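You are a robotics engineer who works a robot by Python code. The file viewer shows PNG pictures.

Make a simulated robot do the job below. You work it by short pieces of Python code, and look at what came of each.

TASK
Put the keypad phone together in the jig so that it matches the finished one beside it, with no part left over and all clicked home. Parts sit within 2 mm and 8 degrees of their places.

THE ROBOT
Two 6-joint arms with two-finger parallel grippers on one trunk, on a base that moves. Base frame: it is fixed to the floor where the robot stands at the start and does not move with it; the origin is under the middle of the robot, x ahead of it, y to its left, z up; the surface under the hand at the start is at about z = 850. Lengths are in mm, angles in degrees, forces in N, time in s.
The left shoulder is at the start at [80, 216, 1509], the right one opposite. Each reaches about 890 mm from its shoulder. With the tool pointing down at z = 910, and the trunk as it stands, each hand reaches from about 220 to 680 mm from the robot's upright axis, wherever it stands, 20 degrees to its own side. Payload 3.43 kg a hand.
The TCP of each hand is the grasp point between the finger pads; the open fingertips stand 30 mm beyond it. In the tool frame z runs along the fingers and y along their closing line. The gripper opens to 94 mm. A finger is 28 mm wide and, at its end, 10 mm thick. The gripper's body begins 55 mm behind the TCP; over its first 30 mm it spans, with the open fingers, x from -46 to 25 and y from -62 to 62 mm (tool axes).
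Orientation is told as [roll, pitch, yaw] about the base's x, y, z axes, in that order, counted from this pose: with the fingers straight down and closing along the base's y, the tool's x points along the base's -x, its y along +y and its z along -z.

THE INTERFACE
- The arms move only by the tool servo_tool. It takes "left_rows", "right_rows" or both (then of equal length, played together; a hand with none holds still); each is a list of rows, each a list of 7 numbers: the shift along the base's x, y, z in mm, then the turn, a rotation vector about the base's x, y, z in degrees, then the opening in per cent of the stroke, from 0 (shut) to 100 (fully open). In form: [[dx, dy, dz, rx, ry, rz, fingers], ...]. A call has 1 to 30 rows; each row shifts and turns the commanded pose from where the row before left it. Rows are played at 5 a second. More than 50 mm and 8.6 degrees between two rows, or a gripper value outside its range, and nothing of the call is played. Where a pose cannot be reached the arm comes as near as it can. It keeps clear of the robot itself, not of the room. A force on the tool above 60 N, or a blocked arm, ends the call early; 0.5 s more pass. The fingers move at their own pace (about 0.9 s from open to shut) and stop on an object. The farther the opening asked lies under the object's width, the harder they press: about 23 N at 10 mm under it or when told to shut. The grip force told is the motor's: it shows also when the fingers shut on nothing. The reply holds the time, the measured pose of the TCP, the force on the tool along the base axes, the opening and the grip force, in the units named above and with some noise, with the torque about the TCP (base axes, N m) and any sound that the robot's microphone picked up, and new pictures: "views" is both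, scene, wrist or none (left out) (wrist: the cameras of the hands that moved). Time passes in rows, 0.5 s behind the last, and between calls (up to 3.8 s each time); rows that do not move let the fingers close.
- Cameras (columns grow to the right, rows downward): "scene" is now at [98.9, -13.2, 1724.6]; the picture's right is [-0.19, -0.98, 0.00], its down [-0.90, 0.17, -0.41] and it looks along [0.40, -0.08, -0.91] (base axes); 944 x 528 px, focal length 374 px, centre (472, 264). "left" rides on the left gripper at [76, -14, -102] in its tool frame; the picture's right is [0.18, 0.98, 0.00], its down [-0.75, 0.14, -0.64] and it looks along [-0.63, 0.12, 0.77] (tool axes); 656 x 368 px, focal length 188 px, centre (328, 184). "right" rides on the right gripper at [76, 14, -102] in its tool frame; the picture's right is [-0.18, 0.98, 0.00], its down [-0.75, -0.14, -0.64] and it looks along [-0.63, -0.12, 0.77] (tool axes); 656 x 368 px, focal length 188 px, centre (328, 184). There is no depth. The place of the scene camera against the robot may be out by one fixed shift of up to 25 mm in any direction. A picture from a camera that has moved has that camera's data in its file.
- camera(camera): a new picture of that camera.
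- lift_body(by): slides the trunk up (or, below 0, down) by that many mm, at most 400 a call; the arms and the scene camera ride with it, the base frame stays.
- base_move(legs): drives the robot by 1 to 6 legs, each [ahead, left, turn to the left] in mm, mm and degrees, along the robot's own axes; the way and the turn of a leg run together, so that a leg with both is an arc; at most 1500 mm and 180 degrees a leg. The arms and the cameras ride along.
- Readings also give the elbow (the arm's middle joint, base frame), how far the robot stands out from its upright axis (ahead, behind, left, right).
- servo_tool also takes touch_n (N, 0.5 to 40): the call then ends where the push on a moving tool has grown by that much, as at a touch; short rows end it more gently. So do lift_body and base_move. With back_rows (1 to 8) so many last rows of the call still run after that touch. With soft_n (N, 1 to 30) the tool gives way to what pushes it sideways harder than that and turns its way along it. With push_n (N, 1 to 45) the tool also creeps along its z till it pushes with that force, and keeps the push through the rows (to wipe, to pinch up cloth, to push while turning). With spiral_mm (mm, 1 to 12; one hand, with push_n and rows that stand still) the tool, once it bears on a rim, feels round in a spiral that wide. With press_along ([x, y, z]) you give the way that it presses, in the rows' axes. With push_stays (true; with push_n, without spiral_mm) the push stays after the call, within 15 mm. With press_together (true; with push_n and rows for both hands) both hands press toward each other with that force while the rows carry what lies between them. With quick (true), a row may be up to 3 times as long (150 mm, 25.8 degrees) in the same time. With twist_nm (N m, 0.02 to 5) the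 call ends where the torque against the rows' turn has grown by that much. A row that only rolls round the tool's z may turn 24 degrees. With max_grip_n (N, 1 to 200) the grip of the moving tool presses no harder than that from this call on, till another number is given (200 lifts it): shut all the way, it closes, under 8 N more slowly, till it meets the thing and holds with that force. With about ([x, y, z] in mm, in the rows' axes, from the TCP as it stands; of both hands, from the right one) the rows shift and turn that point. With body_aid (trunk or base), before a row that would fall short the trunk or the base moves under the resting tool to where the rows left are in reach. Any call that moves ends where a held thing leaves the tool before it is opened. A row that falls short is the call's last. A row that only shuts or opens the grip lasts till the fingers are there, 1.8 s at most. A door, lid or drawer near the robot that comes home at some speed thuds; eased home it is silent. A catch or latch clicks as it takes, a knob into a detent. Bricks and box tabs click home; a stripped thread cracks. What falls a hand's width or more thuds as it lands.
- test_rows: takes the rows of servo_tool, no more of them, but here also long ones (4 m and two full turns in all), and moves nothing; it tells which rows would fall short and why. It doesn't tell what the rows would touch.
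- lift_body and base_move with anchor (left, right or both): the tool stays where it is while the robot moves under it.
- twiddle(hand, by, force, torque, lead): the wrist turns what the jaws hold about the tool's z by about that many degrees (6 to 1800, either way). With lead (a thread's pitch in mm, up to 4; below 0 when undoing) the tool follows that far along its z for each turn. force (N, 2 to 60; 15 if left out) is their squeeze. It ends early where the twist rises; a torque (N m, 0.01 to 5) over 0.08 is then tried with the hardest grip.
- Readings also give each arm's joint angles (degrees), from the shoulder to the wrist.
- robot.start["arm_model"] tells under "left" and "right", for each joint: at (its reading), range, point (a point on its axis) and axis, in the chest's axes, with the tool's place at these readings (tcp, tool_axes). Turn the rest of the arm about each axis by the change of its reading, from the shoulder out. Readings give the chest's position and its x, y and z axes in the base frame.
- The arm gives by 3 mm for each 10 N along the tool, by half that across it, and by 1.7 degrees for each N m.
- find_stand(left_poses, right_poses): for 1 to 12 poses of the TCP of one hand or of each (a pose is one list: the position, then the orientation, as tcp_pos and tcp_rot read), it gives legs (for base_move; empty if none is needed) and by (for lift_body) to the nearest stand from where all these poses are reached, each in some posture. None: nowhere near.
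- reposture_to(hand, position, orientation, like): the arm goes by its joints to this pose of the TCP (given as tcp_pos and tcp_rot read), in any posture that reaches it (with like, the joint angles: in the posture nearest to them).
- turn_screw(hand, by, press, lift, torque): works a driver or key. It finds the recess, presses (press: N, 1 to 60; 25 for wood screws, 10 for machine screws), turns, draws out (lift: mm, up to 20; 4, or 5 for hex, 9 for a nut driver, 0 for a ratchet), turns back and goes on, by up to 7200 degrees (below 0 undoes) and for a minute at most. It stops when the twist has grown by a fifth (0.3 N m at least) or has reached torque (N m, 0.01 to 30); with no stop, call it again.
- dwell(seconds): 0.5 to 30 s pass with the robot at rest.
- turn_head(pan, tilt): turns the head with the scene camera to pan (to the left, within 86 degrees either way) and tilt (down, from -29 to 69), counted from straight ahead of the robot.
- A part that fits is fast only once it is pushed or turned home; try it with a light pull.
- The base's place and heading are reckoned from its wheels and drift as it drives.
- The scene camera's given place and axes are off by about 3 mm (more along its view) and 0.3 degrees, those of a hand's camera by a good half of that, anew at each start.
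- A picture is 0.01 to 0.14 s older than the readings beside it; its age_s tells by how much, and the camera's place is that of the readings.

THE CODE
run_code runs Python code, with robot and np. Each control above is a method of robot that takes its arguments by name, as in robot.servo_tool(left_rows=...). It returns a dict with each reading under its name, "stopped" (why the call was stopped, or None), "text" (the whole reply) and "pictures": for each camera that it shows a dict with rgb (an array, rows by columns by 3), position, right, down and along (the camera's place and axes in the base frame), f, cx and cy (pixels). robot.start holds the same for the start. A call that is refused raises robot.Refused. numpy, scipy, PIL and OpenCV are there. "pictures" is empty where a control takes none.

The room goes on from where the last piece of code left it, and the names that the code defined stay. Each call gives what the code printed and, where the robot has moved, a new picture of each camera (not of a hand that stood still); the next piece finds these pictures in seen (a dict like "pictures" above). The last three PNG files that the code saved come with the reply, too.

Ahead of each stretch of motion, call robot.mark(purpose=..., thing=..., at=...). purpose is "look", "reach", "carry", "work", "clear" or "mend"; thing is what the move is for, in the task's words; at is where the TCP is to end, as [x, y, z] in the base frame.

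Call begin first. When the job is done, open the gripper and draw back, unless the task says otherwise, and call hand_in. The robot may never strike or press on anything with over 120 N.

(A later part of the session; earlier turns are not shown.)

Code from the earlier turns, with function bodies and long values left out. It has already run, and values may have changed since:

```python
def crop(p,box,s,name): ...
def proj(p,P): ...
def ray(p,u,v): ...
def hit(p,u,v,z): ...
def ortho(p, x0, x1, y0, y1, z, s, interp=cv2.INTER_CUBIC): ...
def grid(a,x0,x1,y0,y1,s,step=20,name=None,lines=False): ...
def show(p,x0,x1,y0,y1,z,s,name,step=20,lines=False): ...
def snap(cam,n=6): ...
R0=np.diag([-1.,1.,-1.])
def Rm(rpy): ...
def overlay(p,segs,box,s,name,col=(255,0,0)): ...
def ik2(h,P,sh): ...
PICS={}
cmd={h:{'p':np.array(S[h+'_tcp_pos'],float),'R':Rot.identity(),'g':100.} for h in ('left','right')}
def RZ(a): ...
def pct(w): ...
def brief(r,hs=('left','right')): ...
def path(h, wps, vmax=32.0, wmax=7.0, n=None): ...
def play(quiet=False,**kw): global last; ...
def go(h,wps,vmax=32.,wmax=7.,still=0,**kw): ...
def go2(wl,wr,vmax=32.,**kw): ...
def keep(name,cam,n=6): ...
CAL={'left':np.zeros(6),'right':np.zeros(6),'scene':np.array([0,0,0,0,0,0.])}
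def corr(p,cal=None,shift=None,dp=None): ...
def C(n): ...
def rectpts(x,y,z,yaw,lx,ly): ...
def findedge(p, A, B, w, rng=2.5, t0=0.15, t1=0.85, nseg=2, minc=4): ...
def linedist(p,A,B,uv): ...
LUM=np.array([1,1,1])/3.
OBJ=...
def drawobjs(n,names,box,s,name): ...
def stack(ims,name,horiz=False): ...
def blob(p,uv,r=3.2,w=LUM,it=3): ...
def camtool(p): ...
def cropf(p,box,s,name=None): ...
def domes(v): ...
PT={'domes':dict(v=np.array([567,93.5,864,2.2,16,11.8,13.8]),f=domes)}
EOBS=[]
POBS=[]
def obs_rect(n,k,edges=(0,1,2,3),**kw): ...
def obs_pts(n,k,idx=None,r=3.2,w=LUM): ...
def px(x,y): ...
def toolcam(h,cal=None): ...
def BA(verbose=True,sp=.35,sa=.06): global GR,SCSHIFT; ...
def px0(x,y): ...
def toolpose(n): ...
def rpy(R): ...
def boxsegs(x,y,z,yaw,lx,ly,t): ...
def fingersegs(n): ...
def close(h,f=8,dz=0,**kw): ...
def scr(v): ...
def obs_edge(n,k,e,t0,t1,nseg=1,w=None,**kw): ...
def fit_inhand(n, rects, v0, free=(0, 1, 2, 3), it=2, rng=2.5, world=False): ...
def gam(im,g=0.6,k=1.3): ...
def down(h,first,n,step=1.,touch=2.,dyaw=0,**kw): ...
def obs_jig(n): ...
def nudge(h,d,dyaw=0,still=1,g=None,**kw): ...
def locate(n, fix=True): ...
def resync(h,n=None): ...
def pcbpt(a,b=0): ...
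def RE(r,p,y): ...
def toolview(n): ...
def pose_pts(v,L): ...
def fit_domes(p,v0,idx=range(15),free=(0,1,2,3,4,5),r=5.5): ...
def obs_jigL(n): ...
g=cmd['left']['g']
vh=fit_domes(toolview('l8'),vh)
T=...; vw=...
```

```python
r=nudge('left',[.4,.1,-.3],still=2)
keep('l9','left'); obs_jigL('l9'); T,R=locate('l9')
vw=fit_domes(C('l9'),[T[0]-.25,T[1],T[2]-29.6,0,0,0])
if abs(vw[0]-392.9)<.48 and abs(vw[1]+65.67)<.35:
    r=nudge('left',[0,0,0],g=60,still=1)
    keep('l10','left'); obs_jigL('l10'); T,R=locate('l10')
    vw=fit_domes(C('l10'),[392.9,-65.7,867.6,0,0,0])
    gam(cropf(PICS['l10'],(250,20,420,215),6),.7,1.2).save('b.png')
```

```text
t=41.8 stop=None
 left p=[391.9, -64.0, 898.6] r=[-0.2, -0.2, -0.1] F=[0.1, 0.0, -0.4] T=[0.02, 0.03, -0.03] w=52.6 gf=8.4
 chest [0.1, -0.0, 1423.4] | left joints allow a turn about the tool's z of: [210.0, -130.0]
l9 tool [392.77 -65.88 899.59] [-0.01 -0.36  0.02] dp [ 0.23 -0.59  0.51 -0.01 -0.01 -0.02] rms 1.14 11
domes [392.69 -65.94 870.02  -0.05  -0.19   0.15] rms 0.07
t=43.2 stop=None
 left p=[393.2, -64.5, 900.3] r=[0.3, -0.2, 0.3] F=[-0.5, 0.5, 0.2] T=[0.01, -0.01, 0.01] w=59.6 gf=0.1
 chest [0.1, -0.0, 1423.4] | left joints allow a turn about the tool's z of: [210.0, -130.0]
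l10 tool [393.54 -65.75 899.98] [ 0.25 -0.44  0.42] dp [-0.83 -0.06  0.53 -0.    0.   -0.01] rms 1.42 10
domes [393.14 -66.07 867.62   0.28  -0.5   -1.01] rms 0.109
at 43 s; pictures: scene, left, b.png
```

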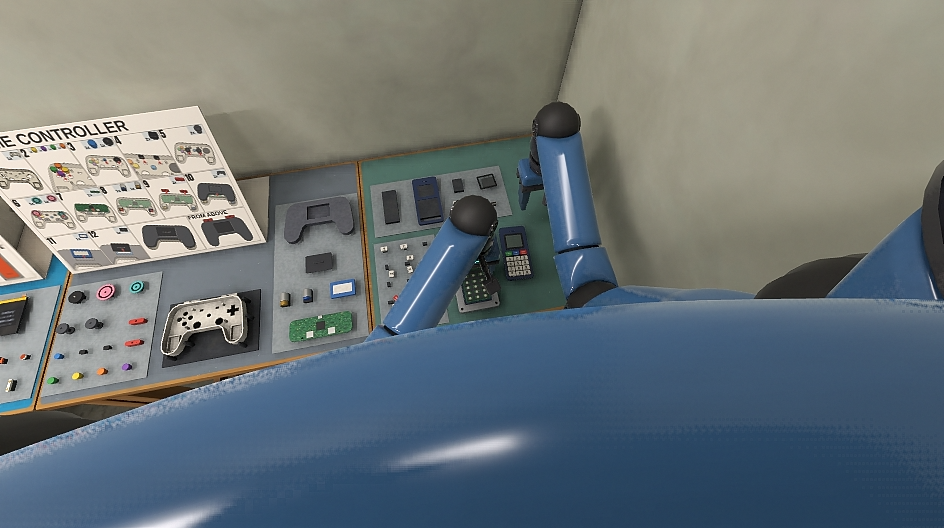

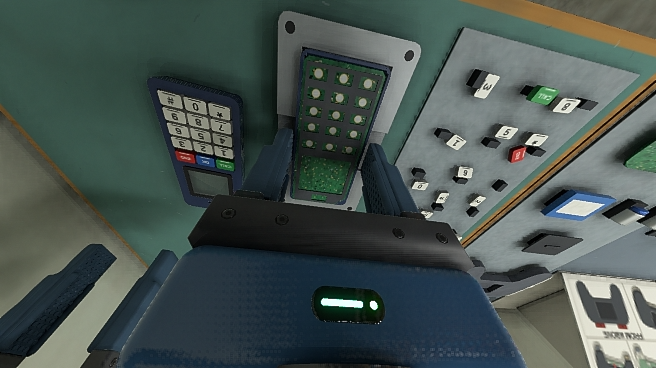

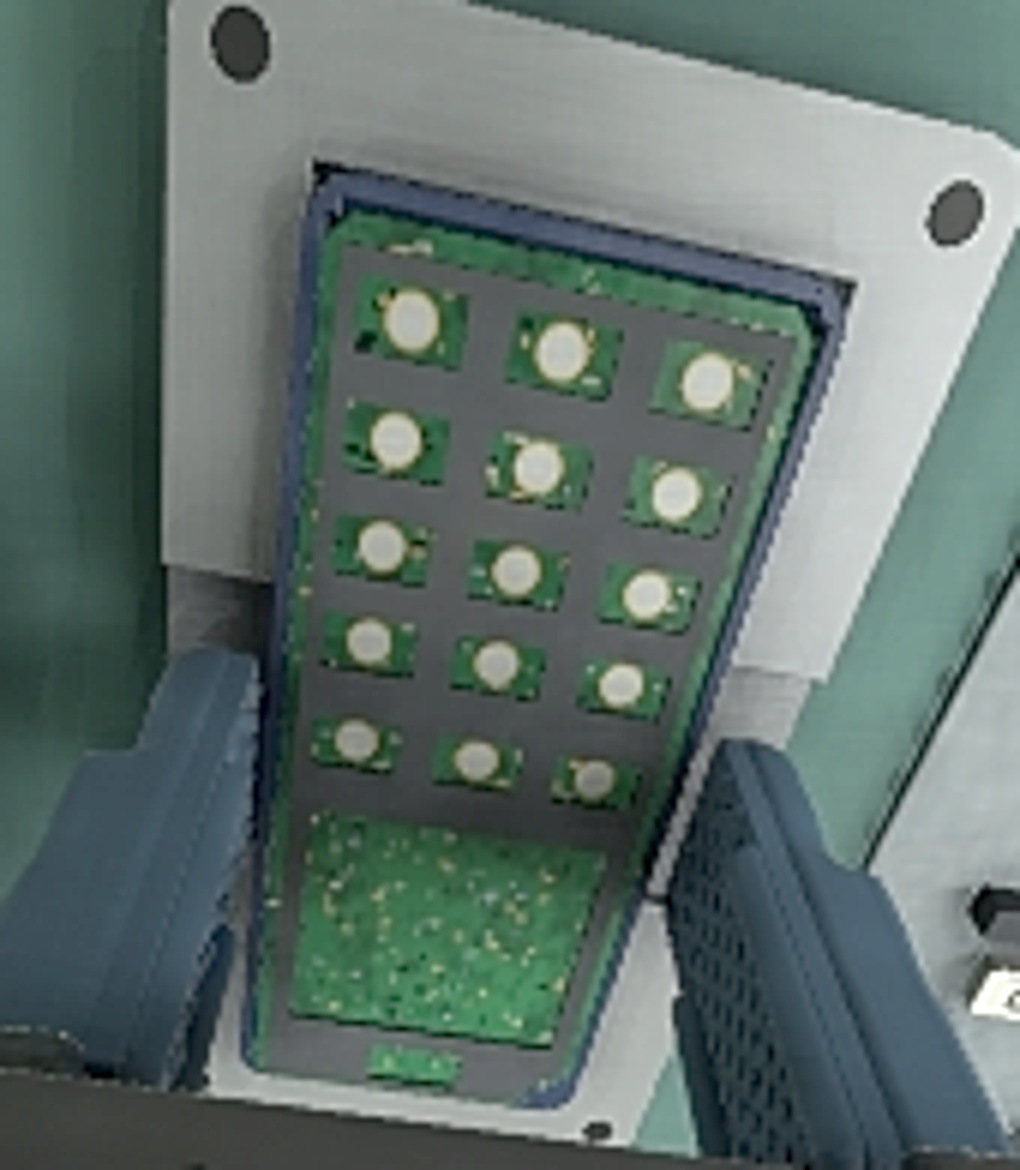

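```python
robot.mark(purpose='work',thing='circuit board',at=[393,-65.7,899])
r=play(left_rows=[[0,0,3.5,0,0,-.3,pct(56)],[0,0,0,0,0,0,0]]+[[0,0,-.8,0,0,0,0]]*7,touch_n=3)
keep('l11','left'); obs_jigL('l11'); T,R=locate('l11')
vw=fit_domes(C('l11'),vw,idx=range(6,15))
r=play(left_rows=[[-.5,0,-.7,0,0,0,0],[-.5,0,-.5,0,0,0,0],[-.4,0,-.5,0,0,0,0],[0,0,0,0,0,0,0],[0,0,0,0,0,0,0]])
keep('l12','left'); obs_jigL('l12'); T,R=locate('l12')
vw=fit_domes(C('l12'),vw,idx=range(6,15))
gam(cropf(PICS['l12'],(250,20,420,215),6),.7,1.2).save('b.png')
```

```text
t=47.5 stop=stopped in row 7 (left hand): the force on the tool changed by as much as was asked; the commanded pose now lies on the row's line, as far along as the tool got
 left p=[393.1, -65.6, 901.3] r=[0.2, -0.6, 0.0] F=[0.8, -0.1, 0.3] T=[0.02, -0.01, 0.01] w=0.0 gf=0.0
 chest [-0.0, -0.0, 1423.4] | left joints allow a turn about the tool's z of: [210.0, -130.0] / stopped in row 7 (left hand): the force on the tool changed by as much as was asked; the commanded pose now lies on the row's line, as far along as the tool got
l11 tool [393.25 -65.83 901.07] [ 0.27 -0.53  0.05] dp [-0.58 -0.78  0.39 -0.01  0.   -0.03] rms 1.34 11
domes [393.23 -66.07 867.84   0.32  -0.23  -1.65] rms 0.037
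t=48.5 stop=None
 left p=[392.7, -65.7, 901.1] r=[0.0, -0.8, 0.0] F=[1.2, 0.4, 2.5] T=[0.0, -0.03, 0.01] w=0.0 gf=0.0
 chest [-0.0, 0.1, 1423.4] | left joints allow a turn about the tool's z of: [210.0, -130.0]
l12 tool [392.81 -65.84 901.04] [ 0.18 -0.77  0.05] dp [-0.65 -0.74  0.06 -0.01  0.   -0.03] rms 1.38 11
domes [392.93 -66.11 867.95   0.28  -0.27  -1.89] rms 0.04
at 49 s; pictures: scene, left, b.png
```

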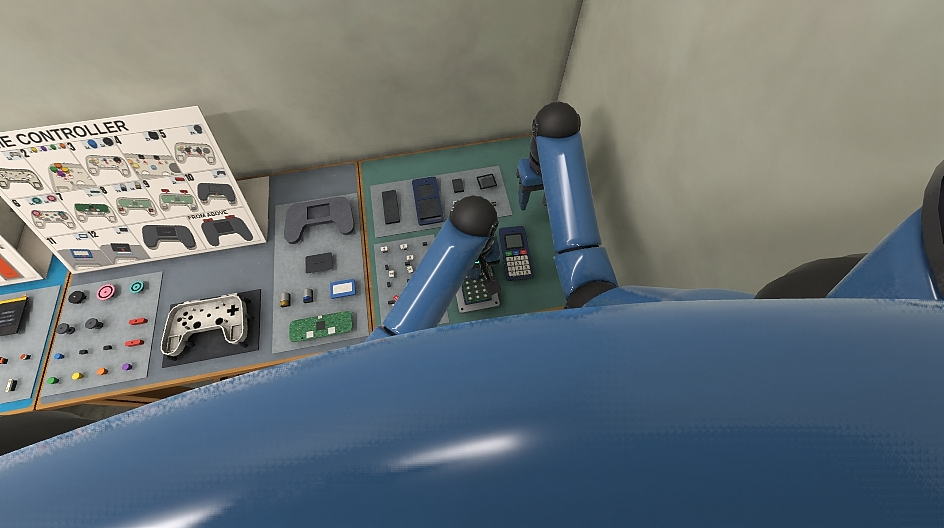

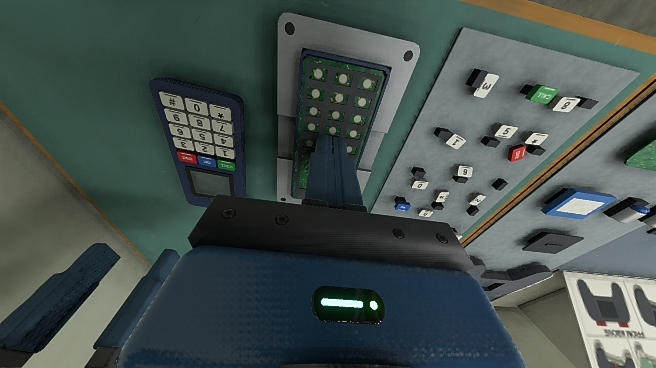

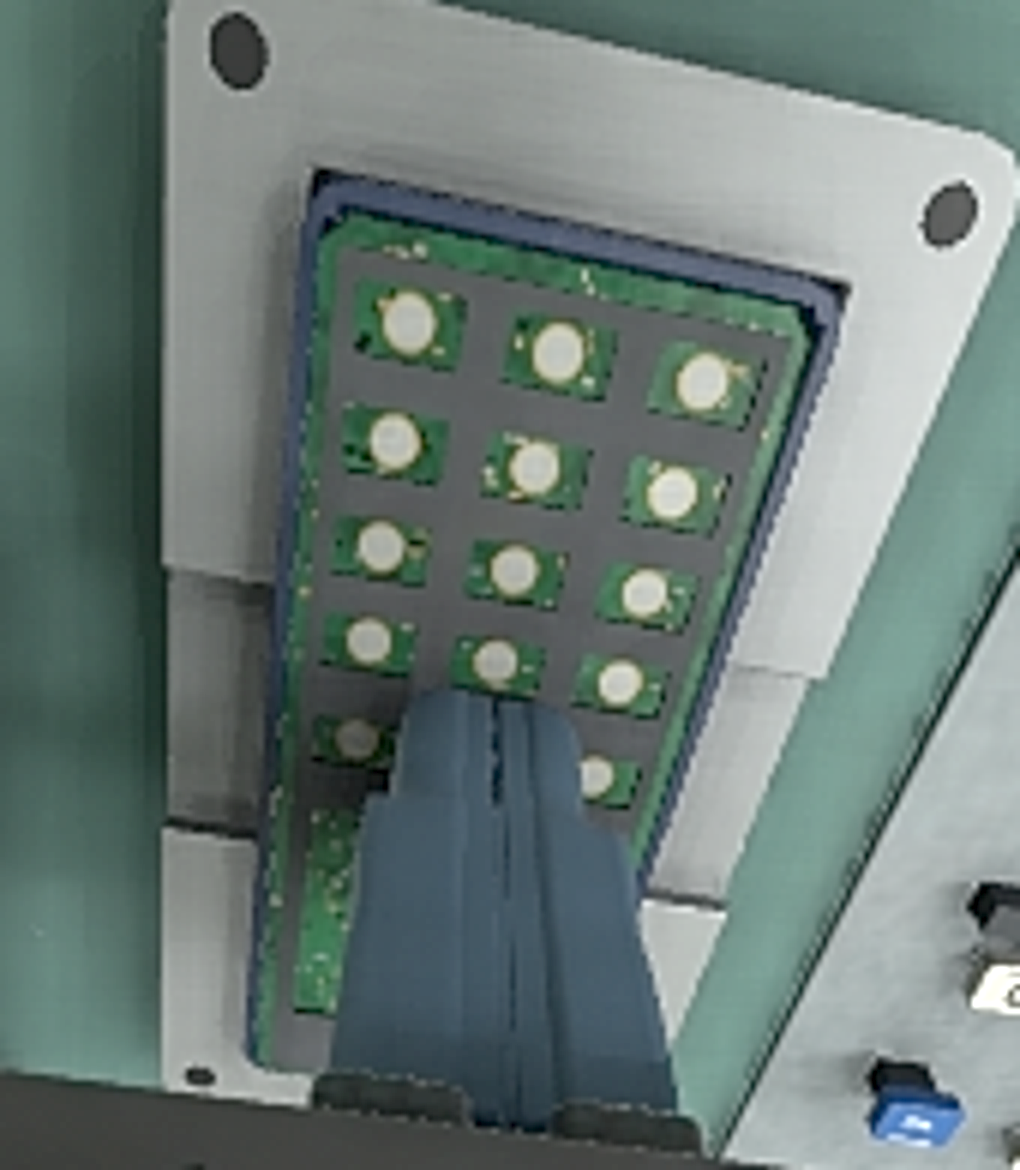

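```python
r=play(left_rows=[[-.5,.1,-.3,0,0,0,0],[-.5,.1,-.3,0,0,0,0],[-.4,.1,-.3,0,0,0,0],[0,0,0,0,0,0,0],[0,0,0,0,0,0,0]])
keep('l13','left'); obs_jigL('l13'); T,R=locate('l13')
vw=fit_domes(C('l13'),vw,idx=range(6,15))
gam(cropf(PICS['l13'],(250,20,420,215),6),.7,1.2).save('b.png')
```

```text
t=49.6 stop=None
 left p=[391.2, -64.9, 898.9] r=[0.1, -0.7, 0.0] F=[2.3, -1.2, 3.4] T=[0.0, 0.02, 0.0] w=0.0 gf=0.0
 chest [0.1, 0.1, 1423.4] | left joints allow a turn about the tool's z of: [210.0, -130.0] / heard: snap
l13 tool [390.96 -65.36 899.85] [ 0.28 -0.63 -0.02] dp [-0.88 -0.63  0.53 -0.01  0.   -0.01] rms 0.97 11
domes [392.46 -66.06 866.53   0.16  -0.22  -0.28] rms 0.03
at 50 s; pictures: scene, b.png
```

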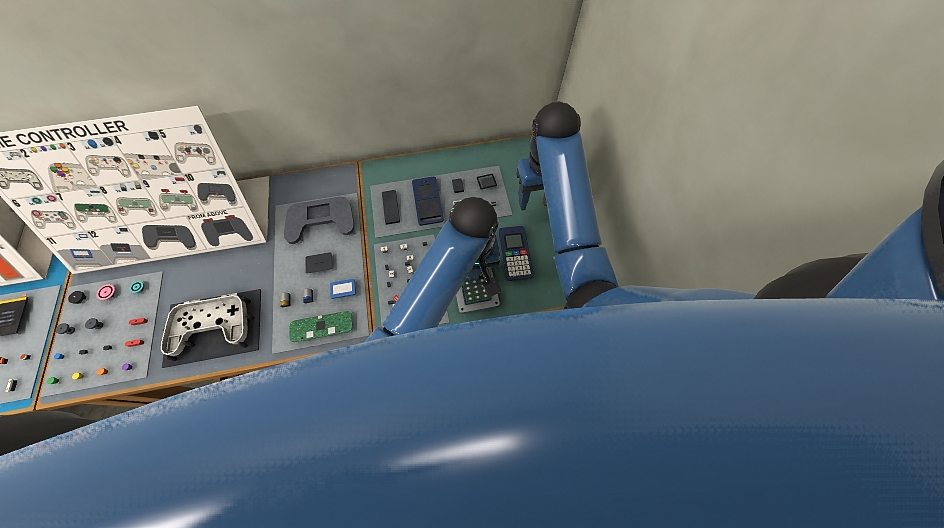

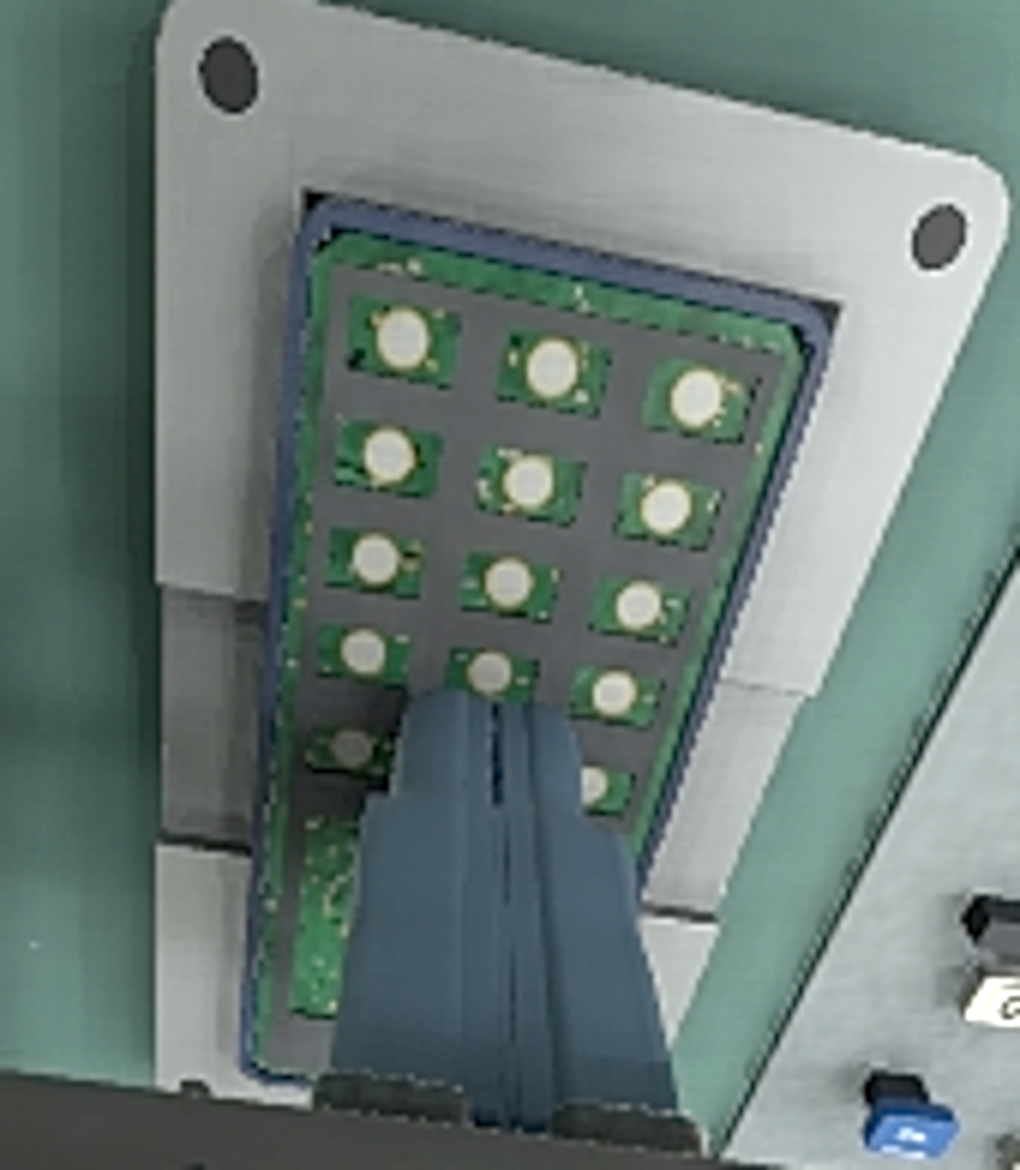

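```python
cmd['left']['p']=np.array([390.6,-65.3,898.8])
robot.mark(purpose='clear',thing='circuit board',at=[375,20,925])
wl=[([391,-65,918],None,None),([375,20,925],RE(0,0,0),26),([352,106,915],None,26)]
wr=[([569,-77,920],RE(-.1,-.1,-1.4),52)]
n=11
rl=path('left',wl,n=n); rr=[[0,0,0,0,0,0,cmd['right']['g']]]*3+path('right',wr,n=n-3)
r=play(left_rows=rl[:],right_rows=rr[:],quiet=True) if False else None
r=go('left',wl,vmax=30,still=1)
robot.mark(purpose='reach',thing='display',at=[569,-77,920])
r=go('right',wr,vmax=32,still=2)
keep('l14','left'); keep('r13','right'); keep('sc4','scene')
show(C('l14'),305,510,5,145,857,7,'a.png',10)
cropf(PICS['l14'],(180,40,400,200),7,'b.png')
```

```text
t=52.0 stop=None
 left p=[351.3, 106.5, 913.3] r=[0.0, 0.1, -0.2] F=[-0.2, 0.1, -0.1] T=[0.0, 0.01, -0.01] w=26.2 gf=0.0
 chest [0.1, -0.0, 1423.4] | left joints allow a turn about the tool's z of: [190.0, -150.0]
t=54.1 stop=None
 right p=[567.4, -77.7, 919.2] r=[-0.4, 0.0, -1.5] F=[0.4, -0.5, 0.2] T=[0.0, 0.0, 0.01] w=51.5 gf=0.1
 chest [0.1, -0.0, 1423.4] | right joints allow a turn about the tool's z of: [150.0, -190.0]
at 54 s; pictures: scene, right, left, a.png, b.png
```

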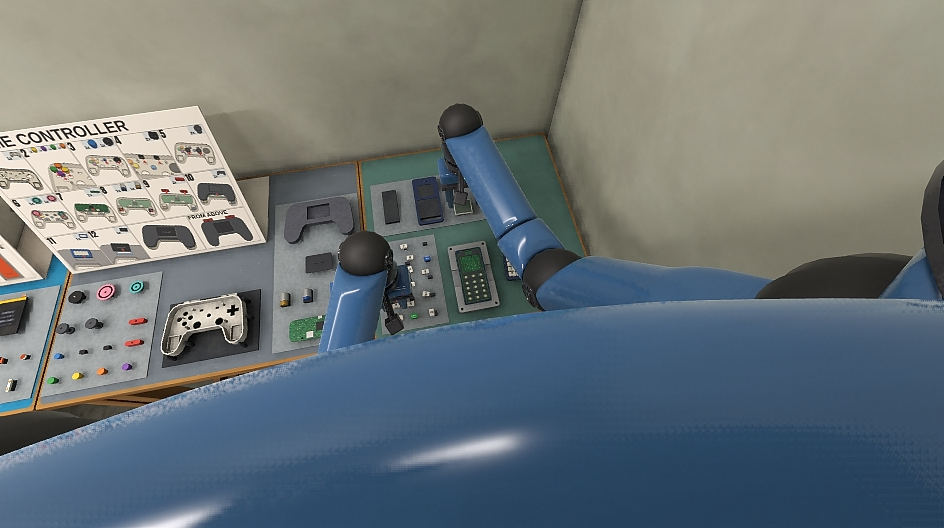

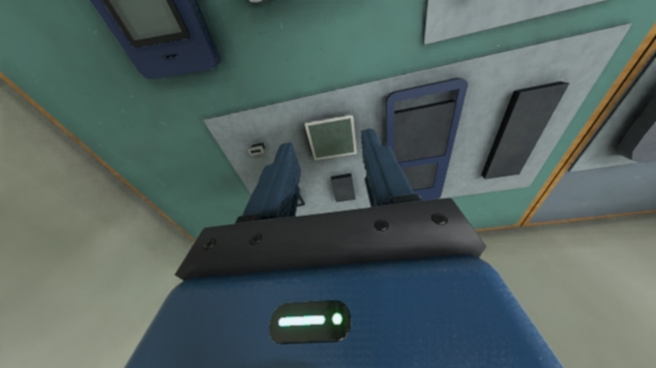

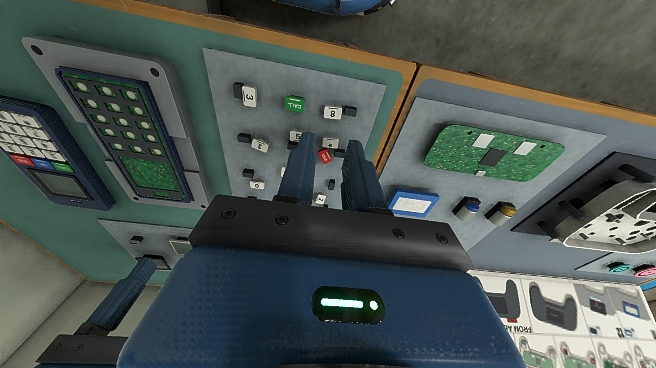

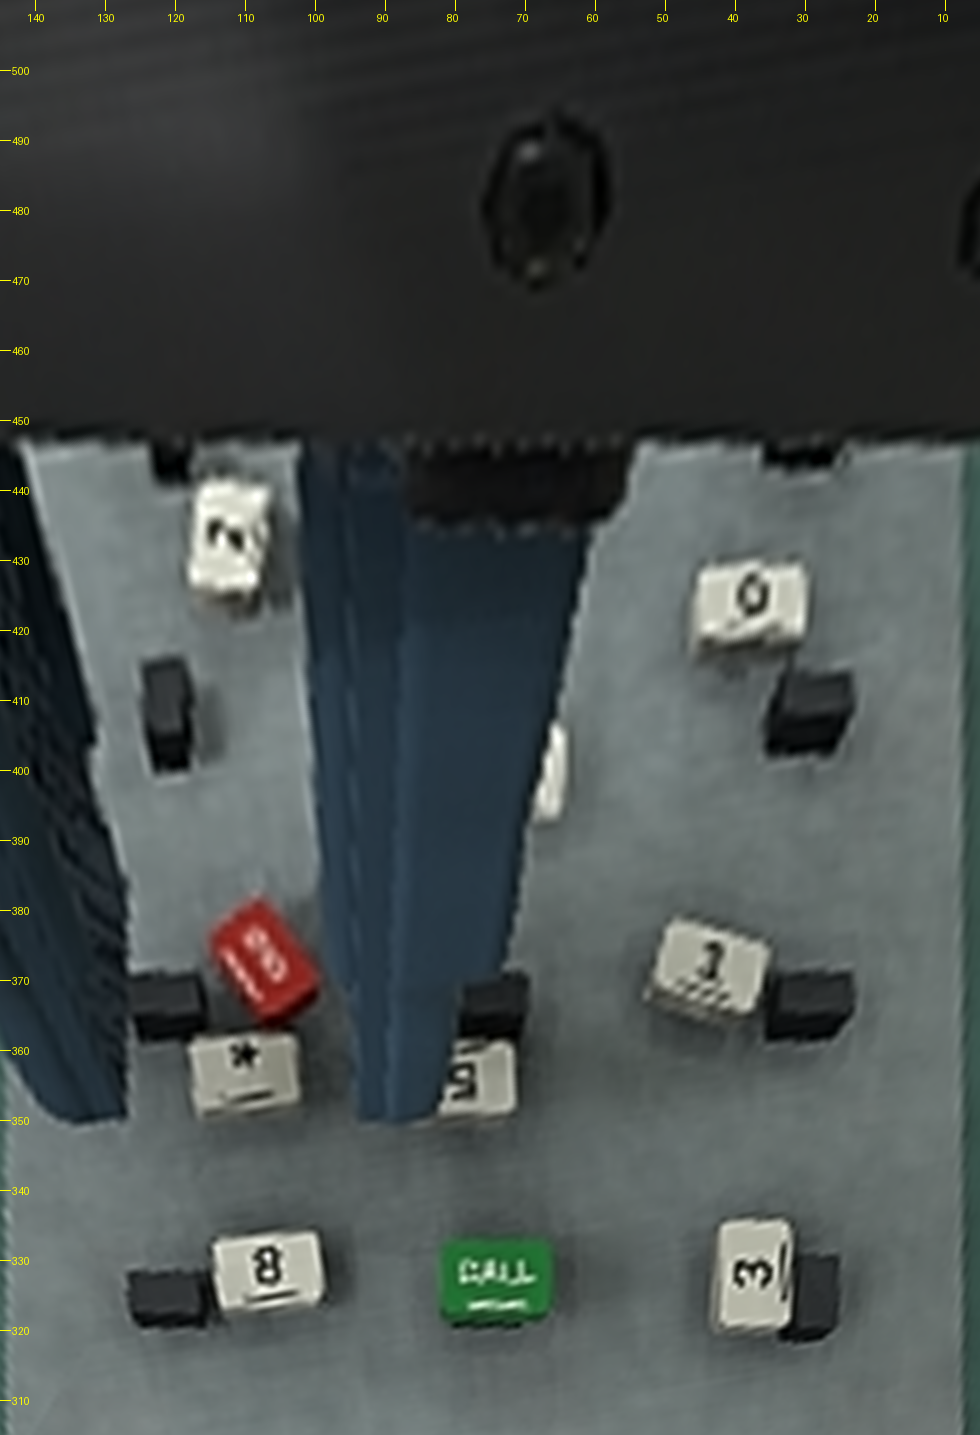

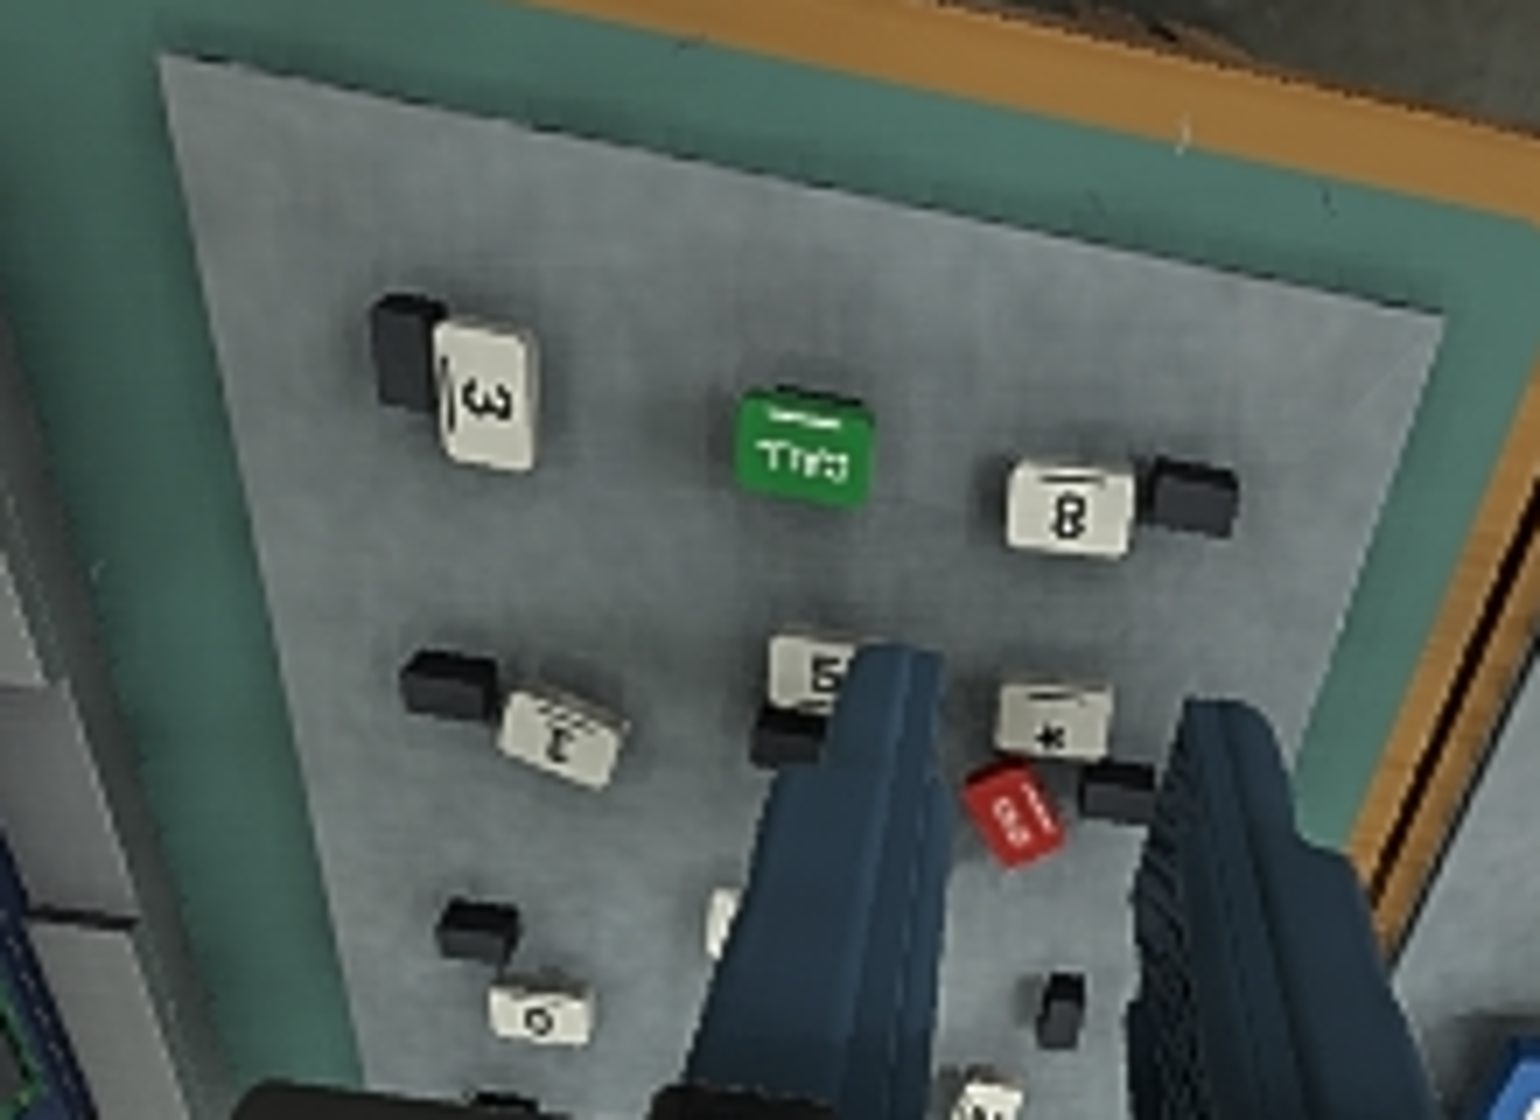

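```python
obs_rect('r13','disp',rng=3); obs_rect('r13','mat',(2,3),nseg=4,minc=2,rng=3); obs_edge('r13','mat',1,.6,.95,2,minc=2,rng=3)
PT['dj']=dict(v=np.r_[339.46,-66.2,866.4,0.1,PT['domes']['v'][4:]],f=domes,prior=(np.r_[339.46,-66.2,866.4,0.1,PT['domes']['v'][4:]],np.array([9,9,9,2,.02,.02,.03])))
obs_pts('l13','dj',range(6,15),r=5.5); obs_pts('sc4','dj',r=2.4); obs_pts('sc4','screws',r=2.2,w=-LUM)
obs_pts('l14','screws',(2,3),r=6,w=-LUM); locate('l14'); obs_pts('l14','dj',r=4.5); obs_pts('l14','screws',(2,3),r=6,w=-LUM)
for n in ('l6','l7','l8','l9','l10','l11','l12','l13'): EOBS[:]=[o for o in EOBS if not(o[0]==n and o[2]==1)]
for n in ('l7','l8','l9','l11','l12'):
    EOBS[:]=[o for o in EOBS if o[0]!=n]; POBS[:]=[o for o in POBS if o[0]!=n]
BA(False,sp=.6,sa=.05)
for k in ('jig','bj1','disp','mat'): print(k,OBJ[k]['v'].round(2))
print(PT['screws']['v'].round(2),PT['domes']['v'].round(2),PT['dj']['v'].round(2),CAL)
for n in ('r13','l14','l13'):
    T,R=toolpose(n); print(n,T.round(2),rpy(R).round(2),PICS[n]['cmd']['p'])
stack([gam(show(C(n),545,665,-175,-45,862,5,None,10),.8,1.2) for n in ('l0','r2','r13')],'a.png',True)
stack([gam(cropf(PICS['l3'],(0,0,140,140),6),.8,1.2),gam(cropf(PICS['r2'],(160,0,350,140),6),.8,1.2)],'b.png',True)
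```

```text
l14 tool [350.8  105.71 914.41] [-0.02 -0.05 -0.03] dp [ 0.1  -1.81 -0.16  0.01 -0.    0.  ] rms 0.3 4
jig [393.27 -65.52 862.29   0.04 158.53  88.4 ]
bj1 [398.11 -65.63 865.55   0.26  11.48  30.73]
disp [571.38 -75.66 862.52  -1.42  33.64  37.55]
mat [608.47 -25.39 850.63  -0.01 151.29 331.32]
[393.16 -65.51 862.77  -0.03 144.16  73.91] [567.65  90.7  860.88   2.17  16.54  12.    14.03] [339.63 -66.05 866.49   0.28  16.54  12.01  14.04] {'left': array([-0.71013408,  0.36125571, -2.35090898, -0.15451842, -0.13116839,  0.16086765]), 'right': array([-1.02425386, -0.71655886,  0.9225249 , -0.04759872, -0.09894374, -0.21244292]), 'scene': array([-0.00020855,  0.00038963,  0.00016949, -0.08990655,  0.18586192, -0.07014418])}
r13 [567.72 -77.64 920.39] [-0.5   0.08 -1.53] [569. -77. 920.]
l14 [351.02 106.13 914.46] [-0.04 -0.05 -0.04] [352. 106. 915.]
l13 [391.26 -65.12 899.72] [ 0.28 -0.63 -0.  ] [390.3 -65.3 898.7]
at 54 s; pictures: a.png, b.png
```

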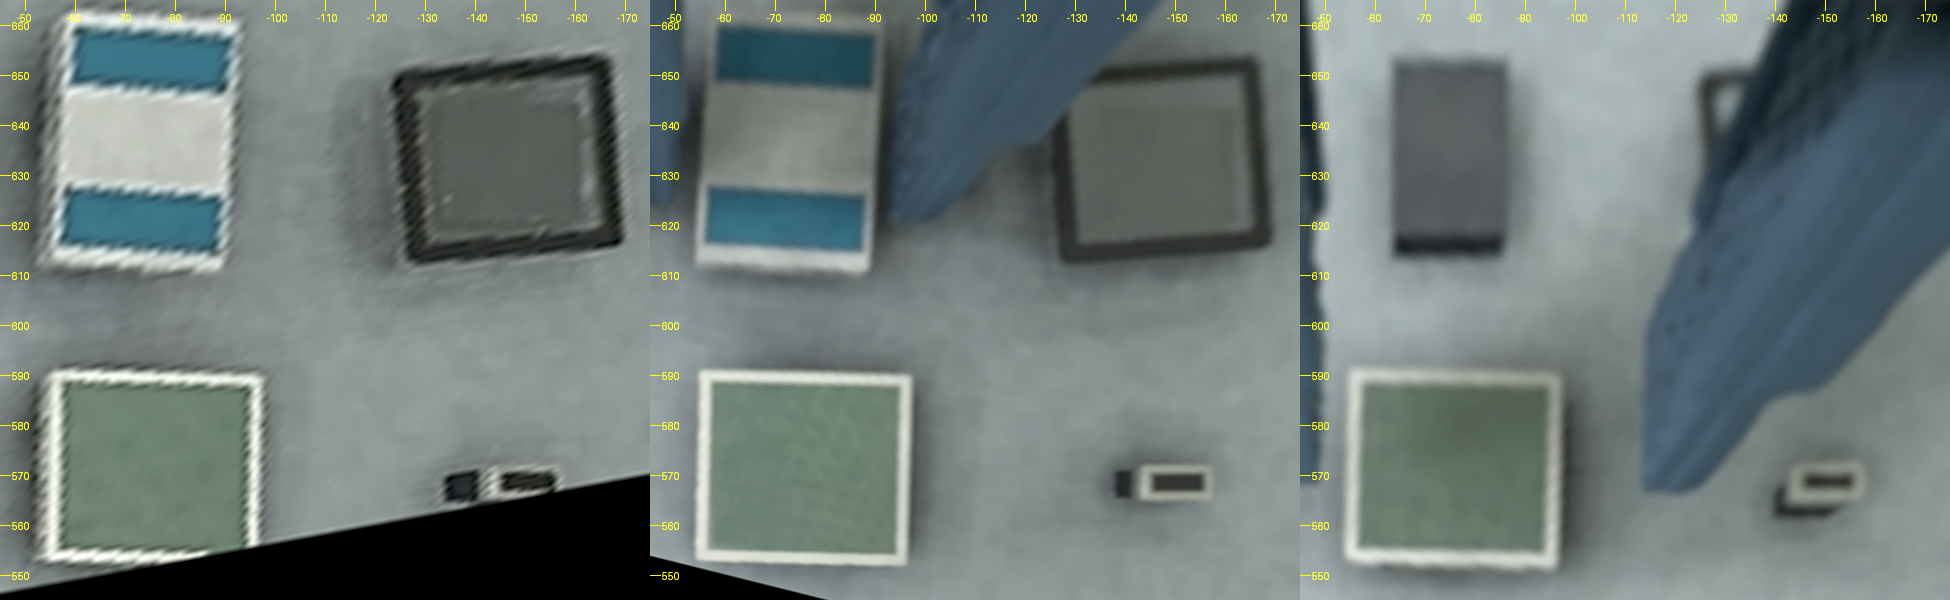

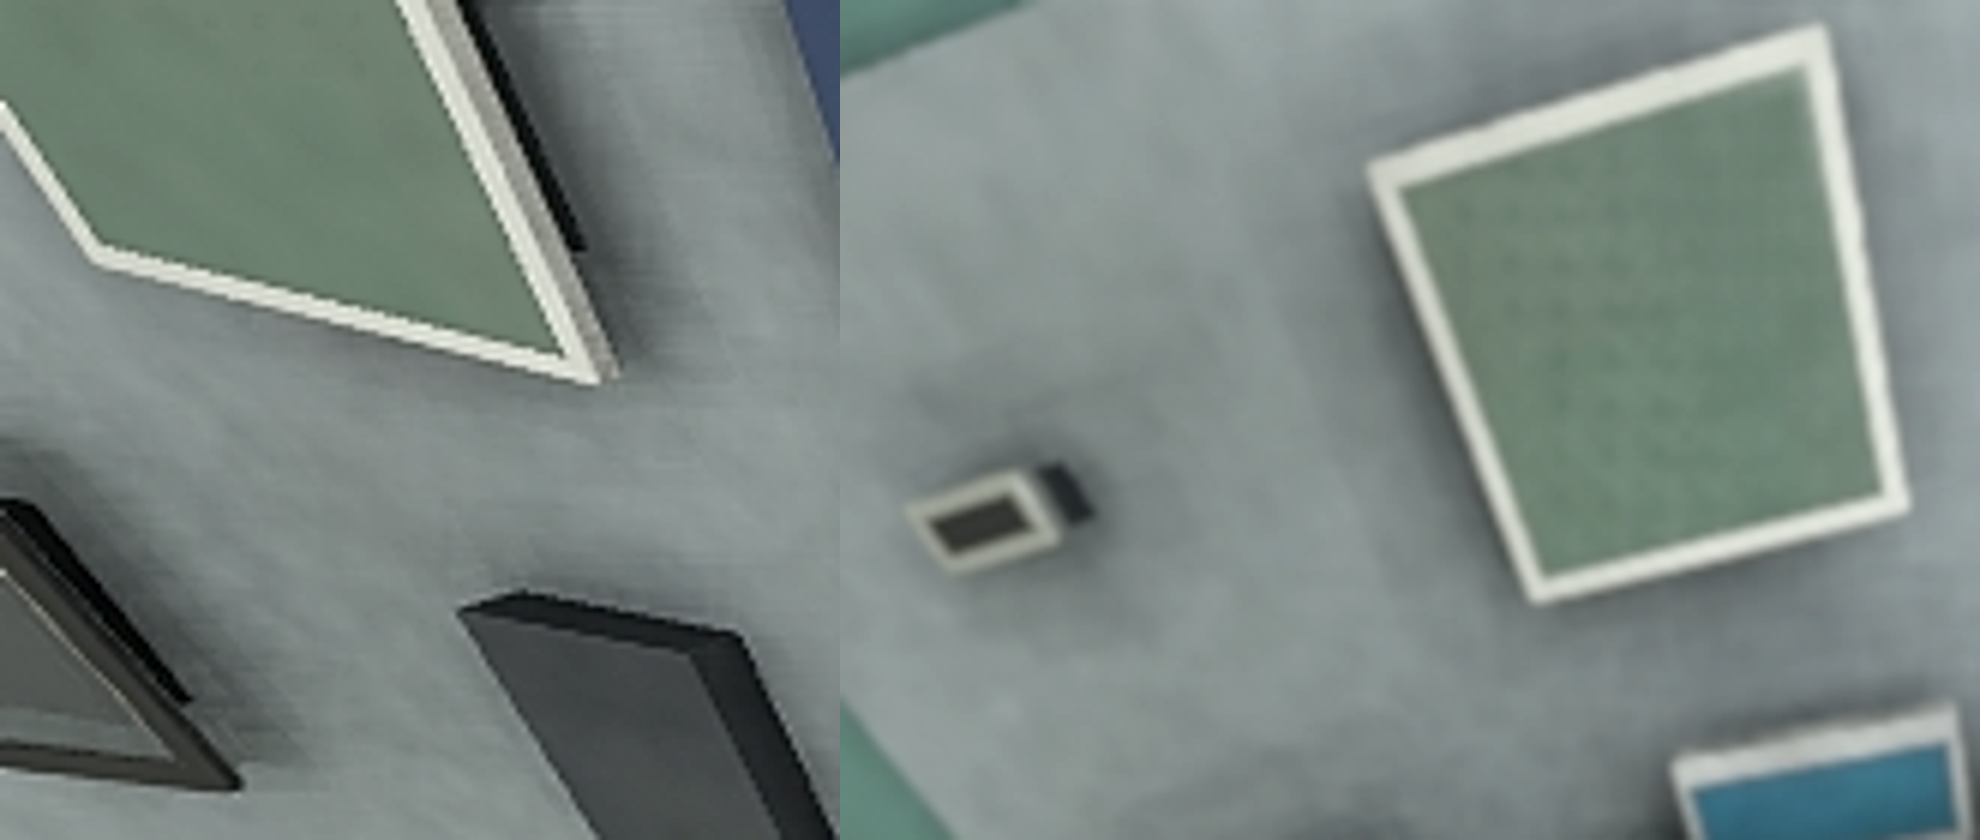

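```python
robot.mark(purpose='reach',thing='display',at=[571.4,-75.7,892])
r=go('right',[([572.3,-75.2,902],RE(.2,-.1,-1.35),None),([572.3,-75.2,891.6],None,None)],vmax=12,still=3)
keep('r14','right'); obs_rect('r14','disp',rng=3); obs_rect('r14','mat',(2,3),nseg=4,minc=2,rng=3); obs_edge('r14','mat',1,.6,.95,2,minc=2,rng=3)
T,R=locate('r14')
DSP=[(0,0,0,33.64,37.55,LUM,(0,1,2,3))]
v,pp,sg=fit_inhand('r14',DSP,[0,0,-29.5,0])
if 891.2<T[2]<892.3:
    r=close('right',8); keep('r15','right')
    v,pp,sg=fit_inhand('r15',DSP,[0,0,-29.5,0])
    gam(overlay(pp,sg,(270,95,390,195),9,None),.8,1.2).save('b.png')
```

```text
t=55.6 stop=None
 right p=[572.1, -75.2, 892.1] r=[0.0, 0.0, -1.5] F=[-0.7, -0.4, -0.1] T=[-0.03, 0.04, -0.02] w=51.5 gf=0.1
 chest [0.1, 0.1, 1423.4] | right joints allow a turn about the tool's z of: [150.0, -190.0]
r14 tool [571.54 -75.92 891.76] [-0.02 -0.02 -1.52] dp [ 0.21  0.2  -1.28  0.07  0.01 -0.  ] rms 0.65 17
r14 fit [ -0.12   0.28 -29.53   0.03   0.     0.  ] n 8 rms 0.06
t=57.2 stop=None
 right p=[570.3, -74.8, 890.8] r=[-0.1, 0.1, -1.5] F=[-0.3, 0.4, 0.2] T=[0.01, 0.01, -0.02] w=41.5 gf=6.3
 chest [-0.1, 0.1, 1423.4] | right joints allow a turn about the tool's z of: [150.0, -190.0]
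r15 fit [  0.73  -0.08 -29.75  -0.09   0.     0.  ] n 8 rms 0.06
at 57 s; pictures: scene, right, b.png
```

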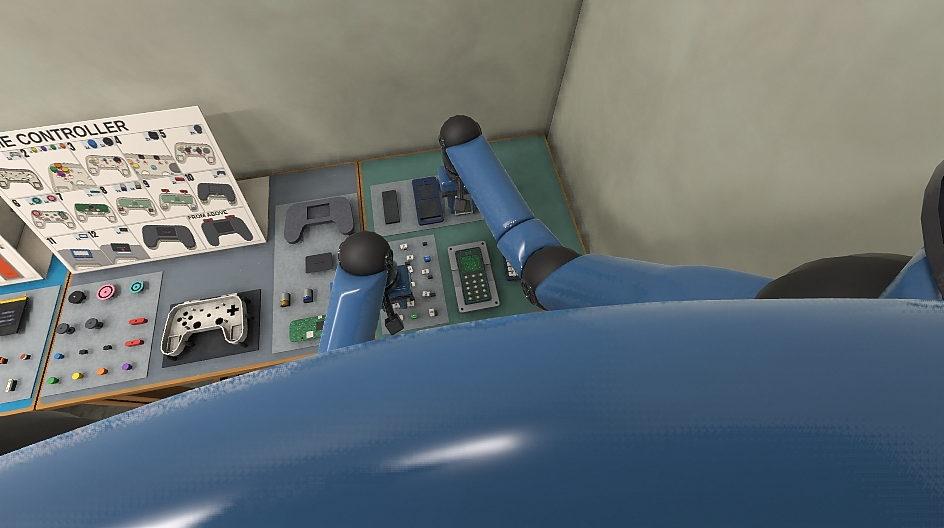

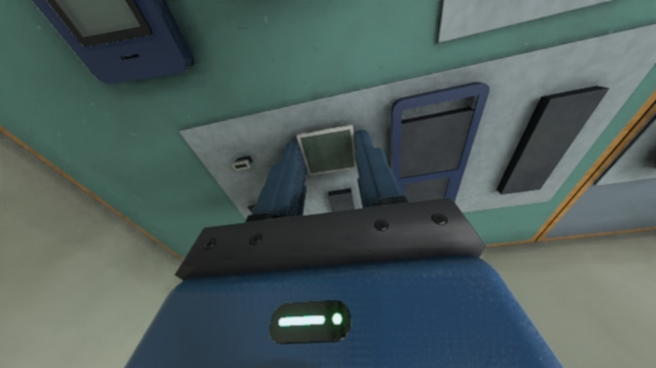

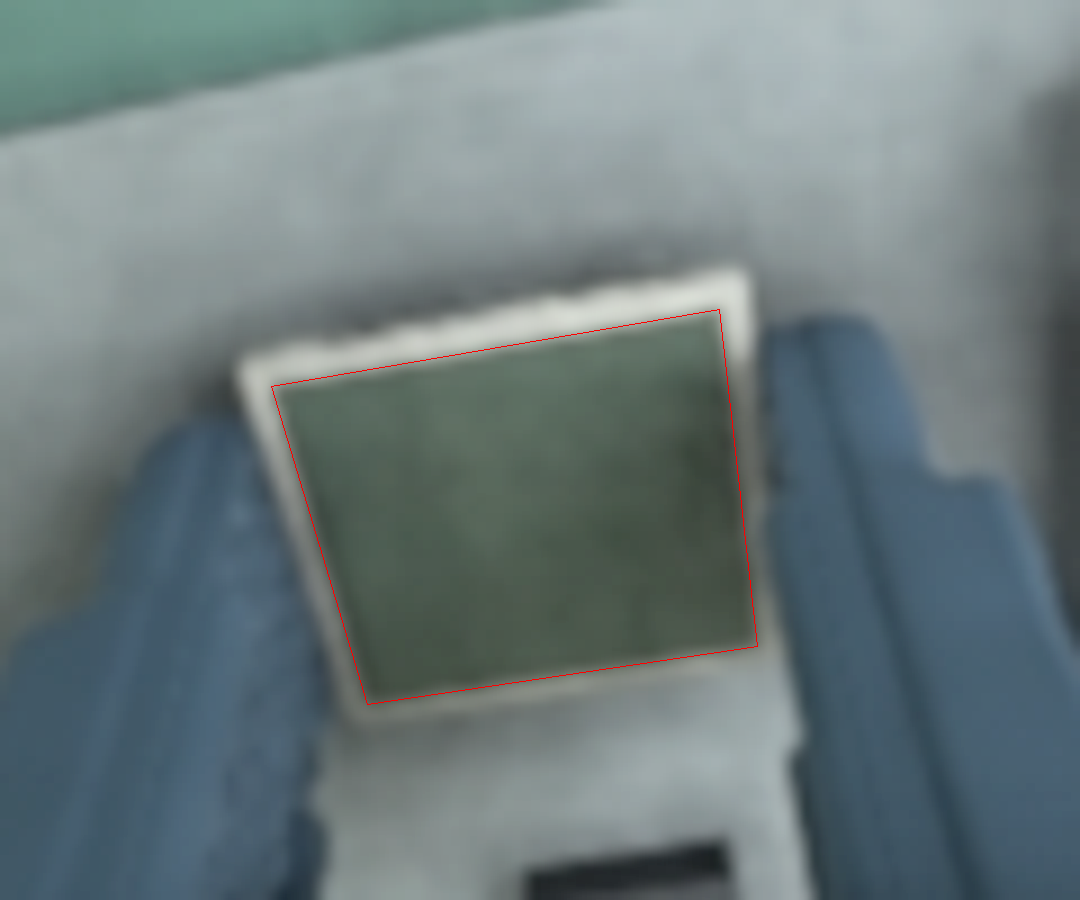

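```python
def onboard(a,b=0):
    dv=PT['dj']['v']; c,s=np.cos(np.radians(dv[3])),np.sin(np.radians(dv[3])); return np.array([dv[0]+c*a-s*b,dv[1]+s*a+c*b])
robot.mark(purpose='carry',thing='display',at=[419.5,-65.6,899.5])
r=go('right',[([572,-75.2,915],None,None),([550,-74,922],None,None),([430,-65.3,920],RE(.2,-.1,.3),None),([420.3,-65.2,905],None,None)],vmax=24,still=3)
keep('r16','right'); obs_pts('r16','dj',range(3,15),r=6); T,R=locate('r16'); obs_pts('r16','dj',range(3,15),r=6); T,R=locate('r16')
v,pp,sg=fit_inhand('r16',DSP,[0.7,0,-29.7,0]); print('display at',T+R@R0@v[:3],'target',onboard(80.4))
t=onboard(80.4); 
gam(overlay(C('r16'),sg[:0]+boxsegs(t[0],t[1],868.3,.2,39,43,0)[:1],(260,10,400,195),6,None),.8,1.2).save('b.png')
```

```text
t=59.9 stop=None
 right p=[418.5, -66.3, 905.2] r=[0.2, 0.0, 0.1] F=[0.8, 0.0, 0.1] T=[0.03, -0.04, -0.01] w=41.7 gf=6.4
 chest [-0.1, 0.1, 1423.4] | right joints allow a turn about the tool's z of: [140.0, -190.0]
r16 tool [417.82 -66.39 906.24] [0.1  0.08 0.05] dp [ 0.05  0.87  1.47  0.01 -0.    0.11] rms 0.59 24
r16 tool [417.82 -66.39 906.24] [0.1  0.08 0.05] dp [ 0.05  0.87  1.47  0.01 -0.    0.11] rms 0.59 24
r16 fit [  0.59  -0.06 -29.54  -0.01   0.     0.  ] n 8 rms 0.11
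display at [418.37257625 -66.39360016 876.69626848] target [420.02611428 -65.66377417]
at 60 s; pictures: scene, right, b.png
```

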